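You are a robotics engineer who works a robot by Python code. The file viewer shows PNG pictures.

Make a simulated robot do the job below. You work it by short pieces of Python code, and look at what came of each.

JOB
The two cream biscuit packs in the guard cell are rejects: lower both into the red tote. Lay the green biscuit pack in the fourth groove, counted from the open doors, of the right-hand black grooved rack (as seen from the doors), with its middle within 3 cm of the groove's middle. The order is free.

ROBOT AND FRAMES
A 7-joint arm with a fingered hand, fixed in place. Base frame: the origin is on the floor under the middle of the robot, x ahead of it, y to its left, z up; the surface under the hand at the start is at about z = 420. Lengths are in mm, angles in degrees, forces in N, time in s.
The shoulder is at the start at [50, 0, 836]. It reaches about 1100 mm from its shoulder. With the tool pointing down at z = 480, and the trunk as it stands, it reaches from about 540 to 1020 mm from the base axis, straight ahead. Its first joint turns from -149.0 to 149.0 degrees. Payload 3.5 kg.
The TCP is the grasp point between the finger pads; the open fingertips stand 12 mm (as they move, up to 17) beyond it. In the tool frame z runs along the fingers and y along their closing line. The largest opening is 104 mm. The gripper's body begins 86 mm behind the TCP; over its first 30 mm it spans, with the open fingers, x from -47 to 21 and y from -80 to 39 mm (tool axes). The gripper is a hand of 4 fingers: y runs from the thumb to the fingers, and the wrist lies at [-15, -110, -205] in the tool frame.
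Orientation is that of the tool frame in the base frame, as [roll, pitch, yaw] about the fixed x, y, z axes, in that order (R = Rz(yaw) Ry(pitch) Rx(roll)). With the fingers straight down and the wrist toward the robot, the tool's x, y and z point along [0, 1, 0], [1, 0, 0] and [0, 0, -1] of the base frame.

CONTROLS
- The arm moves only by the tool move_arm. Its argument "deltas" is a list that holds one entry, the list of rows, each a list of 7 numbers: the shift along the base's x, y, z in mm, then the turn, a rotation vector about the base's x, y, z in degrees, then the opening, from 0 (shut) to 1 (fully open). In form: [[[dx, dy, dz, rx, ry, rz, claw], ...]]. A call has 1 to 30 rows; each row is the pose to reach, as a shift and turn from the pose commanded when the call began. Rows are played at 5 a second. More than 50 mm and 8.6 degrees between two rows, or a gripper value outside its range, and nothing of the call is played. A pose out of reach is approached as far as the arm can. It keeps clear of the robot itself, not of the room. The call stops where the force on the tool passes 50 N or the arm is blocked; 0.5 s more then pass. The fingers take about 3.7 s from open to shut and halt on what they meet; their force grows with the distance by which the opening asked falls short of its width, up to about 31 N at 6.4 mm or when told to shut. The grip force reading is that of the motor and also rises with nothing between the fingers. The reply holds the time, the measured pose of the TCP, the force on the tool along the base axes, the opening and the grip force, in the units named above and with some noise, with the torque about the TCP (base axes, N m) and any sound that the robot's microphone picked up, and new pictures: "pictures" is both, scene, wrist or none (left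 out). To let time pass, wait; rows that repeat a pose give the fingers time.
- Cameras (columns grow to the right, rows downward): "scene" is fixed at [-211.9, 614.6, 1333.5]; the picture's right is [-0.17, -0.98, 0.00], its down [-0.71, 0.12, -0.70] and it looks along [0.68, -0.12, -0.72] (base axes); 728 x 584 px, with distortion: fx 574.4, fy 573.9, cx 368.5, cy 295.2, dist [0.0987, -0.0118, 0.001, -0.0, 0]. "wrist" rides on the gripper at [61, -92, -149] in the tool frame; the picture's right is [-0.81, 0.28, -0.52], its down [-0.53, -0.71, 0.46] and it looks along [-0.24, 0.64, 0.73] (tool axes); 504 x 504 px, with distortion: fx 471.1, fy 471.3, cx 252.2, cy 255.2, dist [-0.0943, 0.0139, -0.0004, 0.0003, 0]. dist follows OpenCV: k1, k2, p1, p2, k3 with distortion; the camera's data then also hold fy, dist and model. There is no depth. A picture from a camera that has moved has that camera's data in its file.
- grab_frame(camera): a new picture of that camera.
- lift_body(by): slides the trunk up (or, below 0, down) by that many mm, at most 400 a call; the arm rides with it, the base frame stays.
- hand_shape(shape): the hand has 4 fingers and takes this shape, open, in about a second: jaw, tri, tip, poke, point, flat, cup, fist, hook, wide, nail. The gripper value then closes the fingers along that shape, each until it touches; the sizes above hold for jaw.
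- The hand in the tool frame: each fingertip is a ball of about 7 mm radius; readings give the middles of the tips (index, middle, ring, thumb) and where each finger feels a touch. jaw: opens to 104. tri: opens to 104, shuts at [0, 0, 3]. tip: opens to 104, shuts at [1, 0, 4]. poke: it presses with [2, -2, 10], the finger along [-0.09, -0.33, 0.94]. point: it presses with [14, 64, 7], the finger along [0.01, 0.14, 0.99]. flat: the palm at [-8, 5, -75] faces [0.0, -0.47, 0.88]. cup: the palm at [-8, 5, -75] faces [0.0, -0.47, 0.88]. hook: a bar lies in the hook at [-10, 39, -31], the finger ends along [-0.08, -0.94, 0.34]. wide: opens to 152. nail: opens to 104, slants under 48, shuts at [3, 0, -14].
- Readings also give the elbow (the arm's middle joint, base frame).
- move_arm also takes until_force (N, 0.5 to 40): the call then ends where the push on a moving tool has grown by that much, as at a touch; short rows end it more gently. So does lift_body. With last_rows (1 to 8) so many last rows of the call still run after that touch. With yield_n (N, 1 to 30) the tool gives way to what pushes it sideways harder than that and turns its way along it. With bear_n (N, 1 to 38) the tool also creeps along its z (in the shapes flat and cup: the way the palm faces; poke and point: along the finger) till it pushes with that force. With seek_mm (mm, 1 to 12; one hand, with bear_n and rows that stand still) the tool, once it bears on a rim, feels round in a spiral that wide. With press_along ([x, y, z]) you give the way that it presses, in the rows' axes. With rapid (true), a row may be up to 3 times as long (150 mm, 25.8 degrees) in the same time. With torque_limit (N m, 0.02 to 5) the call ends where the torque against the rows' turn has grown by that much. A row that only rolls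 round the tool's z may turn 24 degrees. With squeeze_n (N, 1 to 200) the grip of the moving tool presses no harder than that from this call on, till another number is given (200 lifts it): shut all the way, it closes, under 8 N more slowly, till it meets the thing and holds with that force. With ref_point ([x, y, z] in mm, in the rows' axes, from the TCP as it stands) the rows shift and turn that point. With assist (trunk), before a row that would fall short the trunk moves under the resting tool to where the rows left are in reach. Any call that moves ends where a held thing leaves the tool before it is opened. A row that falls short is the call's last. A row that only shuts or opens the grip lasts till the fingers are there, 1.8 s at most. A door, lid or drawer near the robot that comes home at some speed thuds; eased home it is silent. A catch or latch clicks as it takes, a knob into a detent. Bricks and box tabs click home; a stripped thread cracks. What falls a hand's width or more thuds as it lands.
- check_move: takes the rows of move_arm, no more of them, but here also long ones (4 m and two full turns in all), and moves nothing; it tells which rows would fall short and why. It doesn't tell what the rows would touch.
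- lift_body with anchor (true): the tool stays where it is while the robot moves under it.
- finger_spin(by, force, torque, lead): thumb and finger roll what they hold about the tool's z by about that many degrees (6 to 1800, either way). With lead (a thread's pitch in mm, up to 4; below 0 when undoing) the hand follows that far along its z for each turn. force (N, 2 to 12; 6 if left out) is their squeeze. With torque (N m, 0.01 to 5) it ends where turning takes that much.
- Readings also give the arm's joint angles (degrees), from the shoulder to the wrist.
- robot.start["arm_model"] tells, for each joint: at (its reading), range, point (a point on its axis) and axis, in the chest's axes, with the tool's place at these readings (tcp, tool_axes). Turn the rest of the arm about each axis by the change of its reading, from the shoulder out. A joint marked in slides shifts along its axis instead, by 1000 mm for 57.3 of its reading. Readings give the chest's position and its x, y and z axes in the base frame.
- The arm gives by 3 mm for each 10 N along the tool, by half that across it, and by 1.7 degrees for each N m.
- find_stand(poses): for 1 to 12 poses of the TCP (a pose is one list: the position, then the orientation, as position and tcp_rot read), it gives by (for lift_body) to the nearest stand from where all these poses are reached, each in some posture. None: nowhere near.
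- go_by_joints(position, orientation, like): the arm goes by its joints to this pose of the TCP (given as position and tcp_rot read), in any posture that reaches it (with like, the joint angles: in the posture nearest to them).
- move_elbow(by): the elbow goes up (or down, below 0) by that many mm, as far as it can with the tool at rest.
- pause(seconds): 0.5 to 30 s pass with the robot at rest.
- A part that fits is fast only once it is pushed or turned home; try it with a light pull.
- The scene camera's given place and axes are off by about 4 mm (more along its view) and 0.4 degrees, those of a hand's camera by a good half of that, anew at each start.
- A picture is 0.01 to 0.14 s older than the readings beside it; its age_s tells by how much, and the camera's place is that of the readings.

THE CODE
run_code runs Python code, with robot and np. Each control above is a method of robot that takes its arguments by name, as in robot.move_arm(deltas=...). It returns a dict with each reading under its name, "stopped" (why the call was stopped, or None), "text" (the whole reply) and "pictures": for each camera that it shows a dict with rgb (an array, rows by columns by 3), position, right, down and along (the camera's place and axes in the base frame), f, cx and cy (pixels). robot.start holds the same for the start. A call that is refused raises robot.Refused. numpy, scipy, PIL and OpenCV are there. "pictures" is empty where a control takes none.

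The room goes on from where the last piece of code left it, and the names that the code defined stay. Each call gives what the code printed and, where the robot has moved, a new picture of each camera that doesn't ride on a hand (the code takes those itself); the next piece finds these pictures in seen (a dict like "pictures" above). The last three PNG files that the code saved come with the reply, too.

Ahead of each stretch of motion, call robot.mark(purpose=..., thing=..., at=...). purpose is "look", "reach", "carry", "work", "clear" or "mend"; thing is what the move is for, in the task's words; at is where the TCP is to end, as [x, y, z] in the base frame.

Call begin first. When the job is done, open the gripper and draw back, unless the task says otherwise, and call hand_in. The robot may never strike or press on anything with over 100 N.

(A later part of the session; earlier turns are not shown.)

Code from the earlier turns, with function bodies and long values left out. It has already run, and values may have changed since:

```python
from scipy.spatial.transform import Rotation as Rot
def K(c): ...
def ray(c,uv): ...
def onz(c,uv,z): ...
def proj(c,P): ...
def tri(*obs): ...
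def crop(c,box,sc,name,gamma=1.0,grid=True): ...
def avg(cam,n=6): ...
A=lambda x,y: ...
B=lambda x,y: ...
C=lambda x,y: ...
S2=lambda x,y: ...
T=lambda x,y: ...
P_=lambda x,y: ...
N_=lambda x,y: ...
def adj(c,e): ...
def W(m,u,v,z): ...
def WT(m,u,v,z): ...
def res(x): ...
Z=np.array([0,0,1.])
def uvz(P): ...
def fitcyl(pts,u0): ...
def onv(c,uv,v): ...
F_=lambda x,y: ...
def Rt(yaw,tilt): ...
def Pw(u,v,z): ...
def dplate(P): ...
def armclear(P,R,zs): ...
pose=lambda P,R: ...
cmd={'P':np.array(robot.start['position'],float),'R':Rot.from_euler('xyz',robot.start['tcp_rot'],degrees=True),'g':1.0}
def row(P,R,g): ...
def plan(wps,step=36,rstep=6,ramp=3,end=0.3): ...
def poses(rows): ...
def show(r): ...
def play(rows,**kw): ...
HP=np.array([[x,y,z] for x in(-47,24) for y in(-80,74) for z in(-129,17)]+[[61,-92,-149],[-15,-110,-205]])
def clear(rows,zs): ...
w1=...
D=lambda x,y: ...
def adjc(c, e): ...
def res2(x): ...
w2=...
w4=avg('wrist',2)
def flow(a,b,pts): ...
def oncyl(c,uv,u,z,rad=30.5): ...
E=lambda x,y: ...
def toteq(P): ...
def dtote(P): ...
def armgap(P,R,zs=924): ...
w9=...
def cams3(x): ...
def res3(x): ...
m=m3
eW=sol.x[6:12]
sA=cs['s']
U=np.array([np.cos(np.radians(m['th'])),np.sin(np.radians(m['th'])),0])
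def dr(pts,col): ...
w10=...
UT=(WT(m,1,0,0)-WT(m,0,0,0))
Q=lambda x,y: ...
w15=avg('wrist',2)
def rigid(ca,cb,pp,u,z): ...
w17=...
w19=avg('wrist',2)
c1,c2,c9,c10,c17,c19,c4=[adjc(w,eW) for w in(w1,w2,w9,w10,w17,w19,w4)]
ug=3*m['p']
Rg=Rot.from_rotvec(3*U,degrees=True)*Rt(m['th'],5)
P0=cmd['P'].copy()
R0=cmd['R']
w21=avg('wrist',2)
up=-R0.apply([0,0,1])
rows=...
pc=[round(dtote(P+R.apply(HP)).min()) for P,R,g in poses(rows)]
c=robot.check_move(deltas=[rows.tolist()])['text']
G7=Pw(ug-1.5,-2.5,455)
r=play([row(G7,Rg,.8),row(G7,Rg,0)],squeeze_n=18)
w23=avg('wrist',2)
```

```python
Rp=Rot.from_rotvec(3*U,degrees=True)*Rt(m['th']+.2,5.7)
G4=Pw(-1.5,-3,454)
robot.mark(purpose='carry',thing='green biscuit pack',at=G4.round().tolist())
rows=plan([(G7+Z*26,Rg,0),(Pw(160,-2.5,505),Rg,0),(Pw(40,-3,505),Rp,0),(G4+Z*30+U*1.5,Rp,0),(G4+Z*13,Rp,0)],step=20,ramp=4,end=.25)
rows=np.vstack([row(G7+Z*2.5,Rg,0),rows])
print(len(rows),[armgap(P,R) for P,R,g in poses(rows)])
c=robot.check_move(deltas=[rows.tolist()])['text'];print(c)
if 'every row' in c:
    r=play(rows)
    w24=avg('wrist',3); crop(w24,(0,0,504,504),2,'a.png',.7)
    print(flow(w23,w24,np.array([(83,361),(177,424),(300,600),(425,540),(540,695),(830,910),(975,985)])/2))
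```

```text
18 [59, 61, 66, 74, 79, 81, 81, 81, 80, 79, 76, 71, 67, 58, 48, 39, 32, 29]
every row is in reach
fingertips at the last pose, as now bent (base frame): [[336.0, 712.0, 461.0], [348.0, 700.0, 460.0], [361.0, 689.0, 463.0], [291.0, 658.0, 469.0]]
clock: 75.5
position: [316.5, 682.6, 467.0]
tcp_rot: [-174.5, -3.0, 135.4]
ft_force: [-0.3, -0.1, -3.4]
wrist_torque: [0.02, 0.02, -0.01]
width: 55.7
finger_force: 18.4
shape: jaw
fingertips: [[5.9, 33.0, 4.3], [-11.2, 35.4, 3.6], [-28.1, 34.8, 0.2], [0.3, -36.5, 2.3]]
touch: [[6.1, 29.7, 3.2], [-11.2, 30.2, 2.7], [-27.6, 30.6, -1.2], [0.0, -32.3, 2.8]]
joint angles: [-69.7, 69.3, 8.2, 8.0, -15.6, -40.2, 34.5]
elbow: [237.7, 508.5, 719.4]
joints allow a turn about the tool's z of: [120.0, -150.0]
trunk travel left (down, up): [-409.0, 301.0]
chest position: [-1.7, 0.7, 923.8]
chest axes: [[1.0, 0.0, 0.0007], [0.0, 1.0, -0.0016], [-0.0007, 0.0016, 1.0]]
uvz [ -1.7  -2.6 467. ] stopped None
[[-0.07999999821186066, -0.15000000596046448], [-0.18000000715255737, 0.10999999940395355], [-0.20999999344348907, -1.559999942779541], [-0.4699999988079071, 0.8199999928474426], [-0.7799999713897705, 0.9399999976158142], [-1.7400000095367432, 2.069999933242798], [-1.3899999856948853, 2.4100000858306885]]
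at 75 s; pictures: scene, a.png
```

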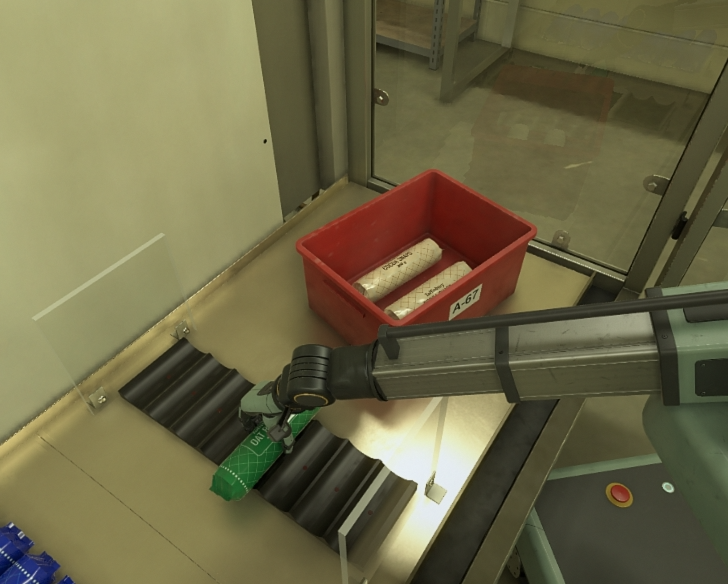

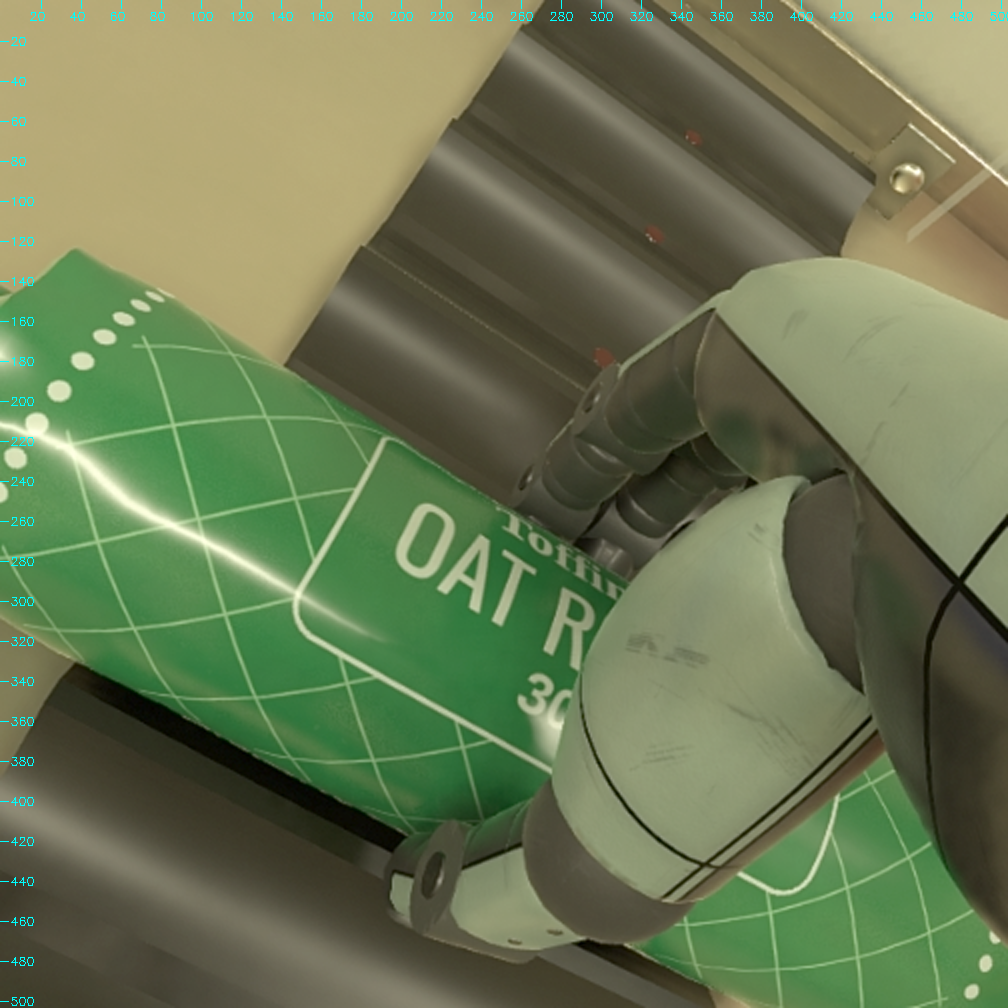

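```python
rows=[row(Pw(-1.2,-3,z),Rp,0) for z in (463,459.5,456.8,455,453.8)]
c=robot.check_move(deltas=[rows])['text'];print(c)
if 'every row' in c: r=play(rows,until_force=6)
```

```text
every row is in reach
fingertips at the last pose, as now bent (base frame): [[336.0, 712.0, 448.0], [349.0, 701.0, 447.0], [361.0, 689.0, 450.0], [291.0, 657.0, 456.0]]
clock: 76.7
position: [317.2, 683.6, 456.4]
tcp_rot: [-174.5, -3.0, 135.4]
ft_force: [0.1, 0.2, -2.6]
wrist_torque: [0.02, -0.03, -0.02]
width: 54.0
finger_force: 17.9
shape: jaw
fingertips: [[5.9, 33.0, 4.3], [-11.2, 35.4, 3.6], [-27.1, 35.1, 0.4], [0.3, -36.5, 2.3]]
touch: [[5.8, 30.5, 2.8], [-10.7, 30.1, 3.9], [-27.0, 29.7, -0.2], [-0.1, -31.3, 2.4]]
joint angles: [-69.7, 68.5, 8.4, 8.1, -15.9, -39.4, 34.8]
elbow: [240.4, 514.5, 708.1]
joints allow a turn about the tool's z of: [120.0, -10.0]
trunk travel left (down, up): [-409.0, 301.0]
chest position: [-1.7, 0.7, 923.8]
chest axes: [[1.0, 0.0, 0.0007], [0.0, 1.0, -0.0015], [-0.0007, 0.0015, 1.0]]
uvz [ -0.5  -2.8 456.4] stopped None
at 77 s; pictures: scene
```

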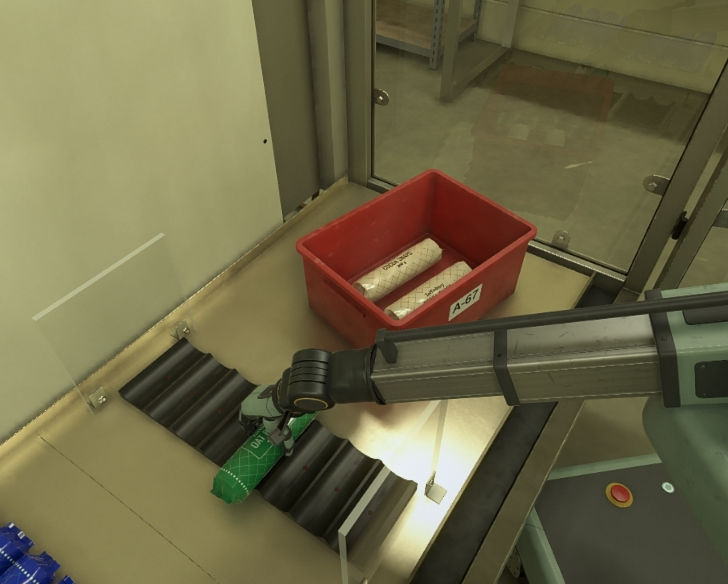

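```python
G4=Pw(-1.2,-3,451.3)
rows=[row(G4+Z*1,Rp,0),row(G4,Rp,0)]
c=robot.check_move(deltas=[rows])['text'];print(c)
if 'every row' in c: r=play(rows)
G4=cmd['P'].copy()
END=Pw(0,-3,720)
robot.mark(purpose='clear',thing='green biscuit pack',at=END.round().tolist())
r=play([row(G4,Rp,.78)])
rows=plan([(G4+Z*55+U*4,Rp,.8),(END,Rp,1)],step=36,ramp=4)
c=robot.check_move(deltas=[rows.tolist()])['text'];print(c)
if 'every row' in c and r['width']>72:
    r=play(rows)
    w25=avg('wrist',3); crop(w25,(0,0,504,504),2,'a.png',.7)
    s5=avg('scene',4); crop(s5,(100,310,460,584),4,'b.png',.7)
```

```text
every row is in reach
fingertips at the last pose, as now bent (base frame): [[336.0, 712.0, 447.0], [349.0, 700.0, 446.0], [361.0, 689.0, 449.0], [291.0, 657.0, 455.0]]
clock: 77.1
position: [317.1, 683.5, 456.1]
tcp_rot: [-174.6, -2.8, 135.4]
ft_force: [1.4, 1.4, 1.2]
wrist_torque: [0.06, -0.13, 0.02]
width: 54.5
finger_force: 18.8
shape: jaw
fingertips: [[5.9, 33.0, 4.3], [-11.2, 35.4, 3.6], [-27.1, 35.1, 0.4], [-0.5, -35.6, 2.6]]
touch: [[6.4, 30.1, 3.2], [-13.0, 32.1, 7.5], [-26.9, 30.9, 0.0], [0.3, -31.9, 1.9]]
joint angles: [-69.7, 68.4, 8.4, 8.1, -16.1, -39.2, 34.9]
elbow: [238.3, 515.3, 707.4]
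joints allow a turn about the tool's z of: [120.0, 0.0]
trunk travel left (down, up): [-409.0, 301.0]
chest position: [-1.8, 0.5, 923.9]
chest axes: [[1.0, 0.0, 0.0008], [0.0, 1.0, -0.0013], [-0.0008, 0.0013, 1.0]]
uvz [ -0.7  -2.8 456.1] stopped None
clock: 78.9
position: [316.0, 683.8, 455.1]
tcp_rot: [-174.5, -2.8, 135.4]
ft_force: [0.5, 0.5, 0.2]
mean force: [0.0, 0.12, 1.52]
wrist_torque: [-0.01, 0.01, -0.02]
width: 82.6
finger_force: 0.1
shape: jaw
fingertips: [[6.3, 47.2, 3.9], [-11.0, 48.1, 4.4], [-27.0, 49.1, 1.1], [-0.3, -48.8, 3.4]]
joint angles: [-69.7, 68.3, 8.4, 8.1, -16.0, -39.3, 35.0]
elbow: [241.4, 515.5, 709.4]
joints allow a turn about the tool's z of: [120.0, -10.0]
trunk travel left (down, up): [-409.0, 301.0]
chest position: [-1.8, 0.5, 923.8]
chest axes: [[1.0, 0.0, 0.0008], [0.0, 1.0, -0.0013], [-0.0008, 0.0013, 1.0]]
uvz [ -1.2  -3.8 455.1] stopped None
every row is in reach
fingertips at the last pose, as now bent (base frame): [[347.0, 723.0, 715.0], [359.0, 711.0, 714.0], [371.0, 700.0, 716.0], [283.0, 649.0, 725.0]]
clock: 81.7
position: [315.6, 684.2, 722.4]
tcp_rot: [-174.5, -2.8, 135.4]
ft_force: [-0.2, -1.0, -0.2]
wrist_torque: [-0.03, -0.04, -0.01]
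width: 101.2
finger_force: 0.1
shape: jaw
fingertips: [[6.3, 58.1, 2.8], [-10.3, 59.3, 3.8], [-27.3, 59.8, -0.3], [0.4, -59.9, 2.4]]
joint angles: [-69.7, 91.3, 7.0, 6.8, -11.4, -61.6, 28.0]
elbow: [237.5, 506.2, 939.1]
joints allow a turn about the tool's z of: [90.0, -140.0]
trunk travel left (down, up): [-409.0, 301.0]
chest position: [-1.8, 0.5, 923.8]
chest axes: [[1.0, 0.0, 0.0008], [0.0, 1.0, -0.0013], [-0.0008, 0.0013, 1.0]]
uvz [ -1.2  -4.4 722.4] stopped None
at 82 s; pictures: scene, a.png, b.png
```

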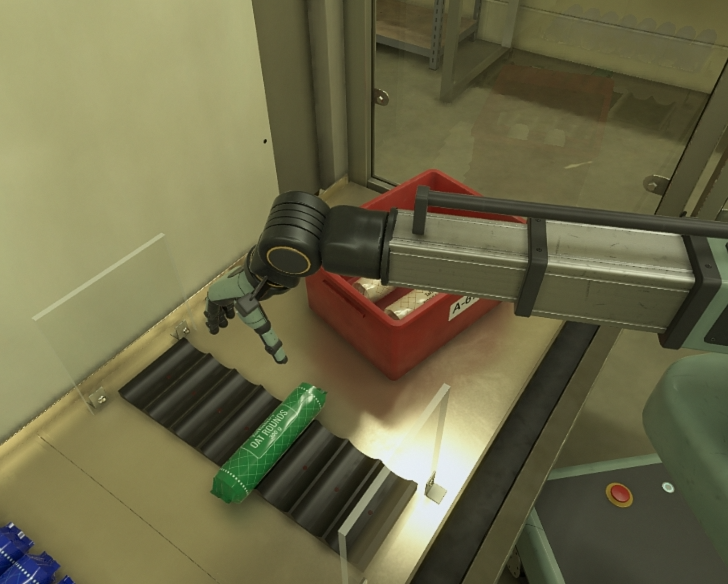

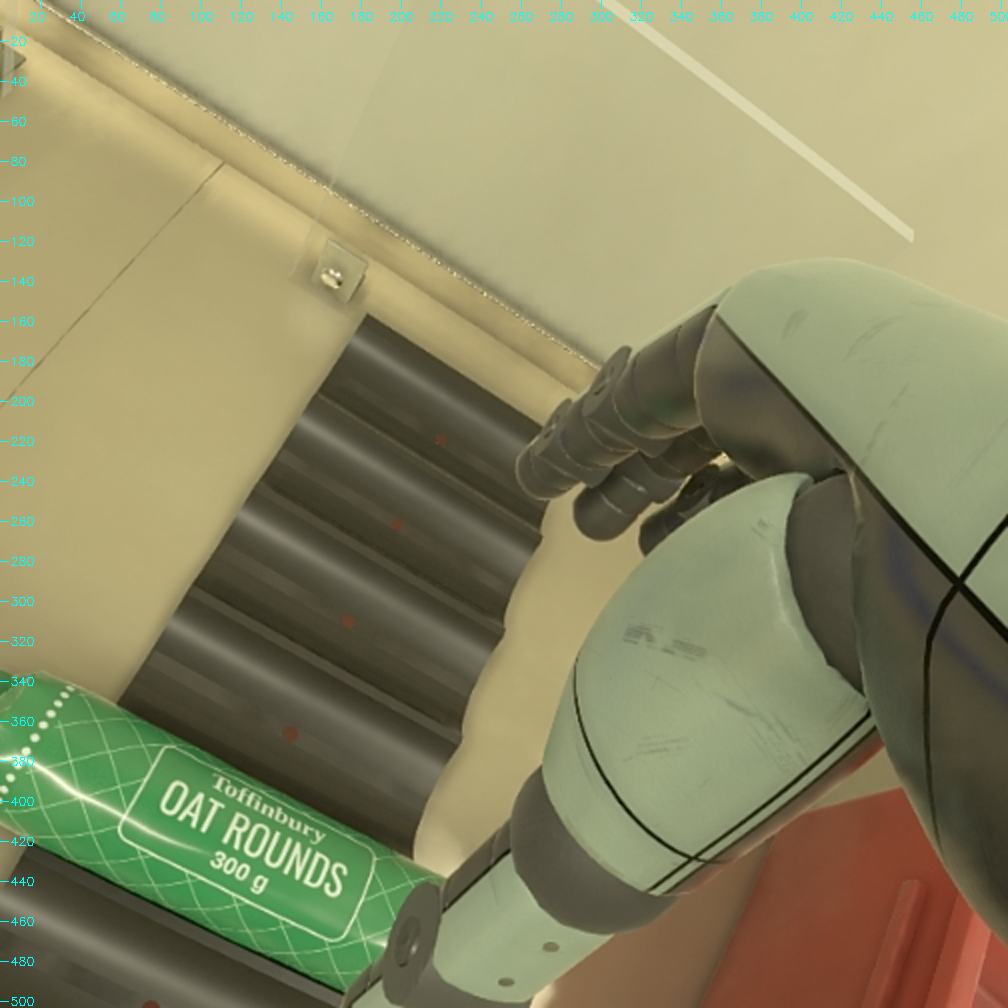

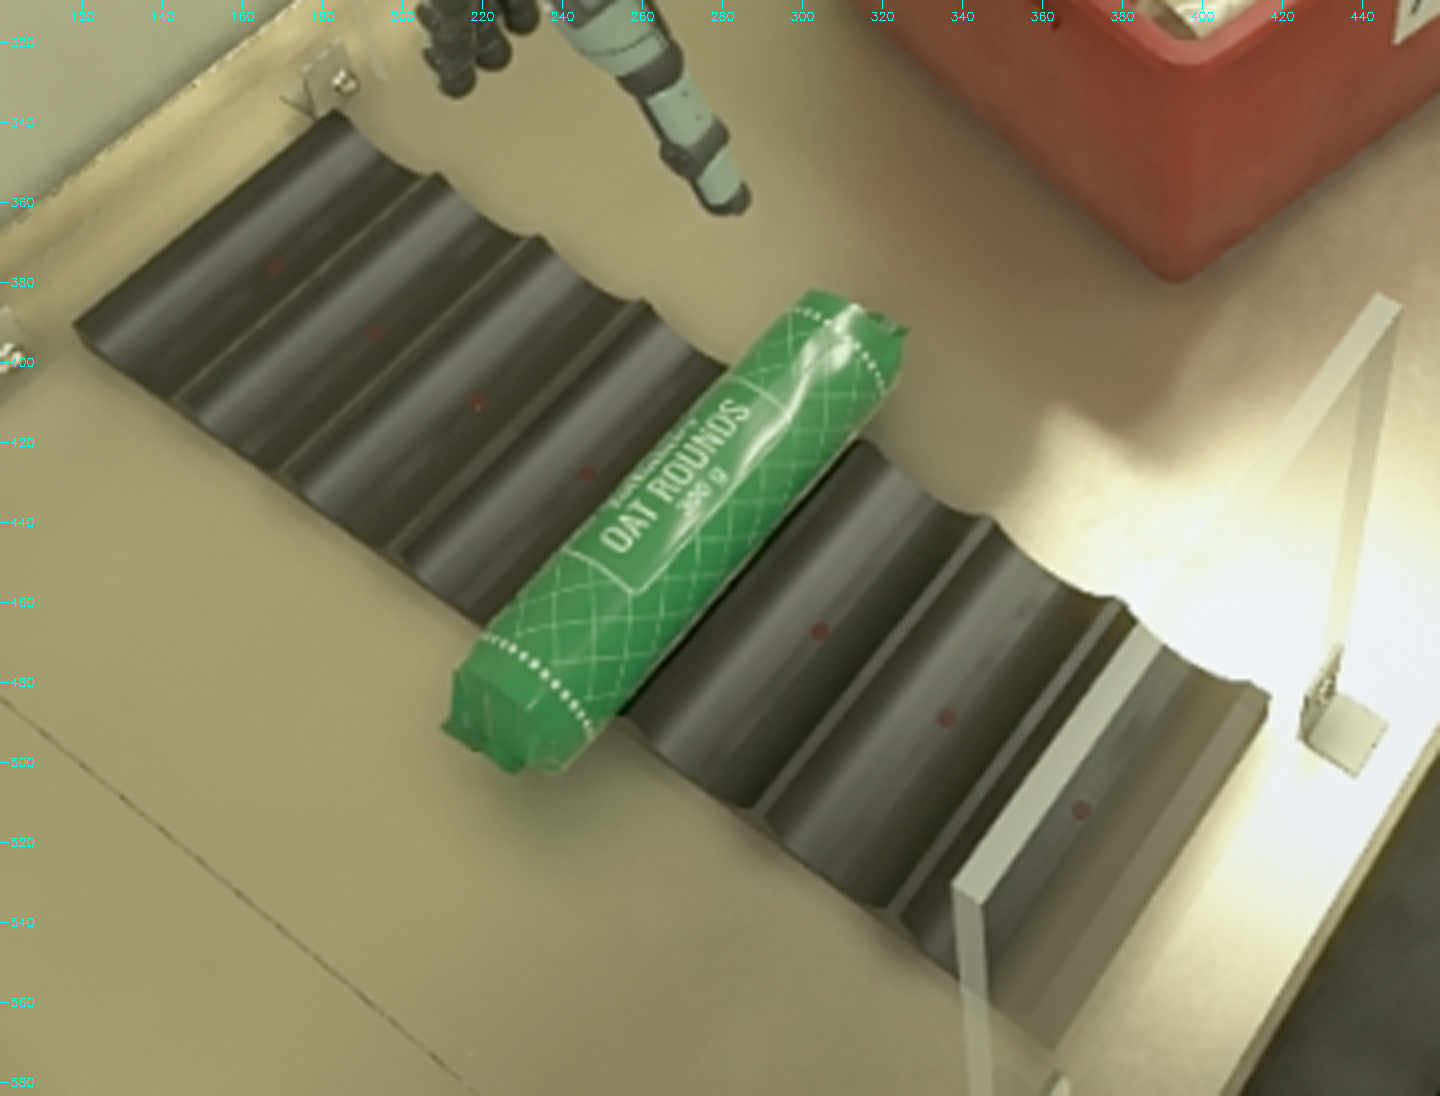

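```python
G_=lambda x,y:(100+x/4-.5,310+y/4-.5)
e=[uvz(oncyl(sA,G_(*p),0,461,31)) for p in [(545,673),(850,338)]];print(e,'middle along groove',(e[0][1]+e[1][1])/2)
cz=adjc(w25,eW); print('label',uvz(oncyl(cz,E(253,838),0,461,31)),'dots',[uvz(onz(cz,E(*p),m['zg'])).tolist() for p in [(290,734),(151,1007)]])
print('axis',uvz(onz(cz,E(232,866),461)))
```

```text
[array([-11.9, -93.6, 489.6]), array([-12.7,  94.6, 489.3])] middle along groove 0.5
label [  2.8  -2.6 491.9] dots [[66.4, -0.3, 430.7], [-65.4, -0.9, 430.7]]
axis [ -5.1  -0.9 461. ]
at 82 s; pictures: none, as the robot has not moved
```

Request:
hand_in()

```text
Handed in.
```

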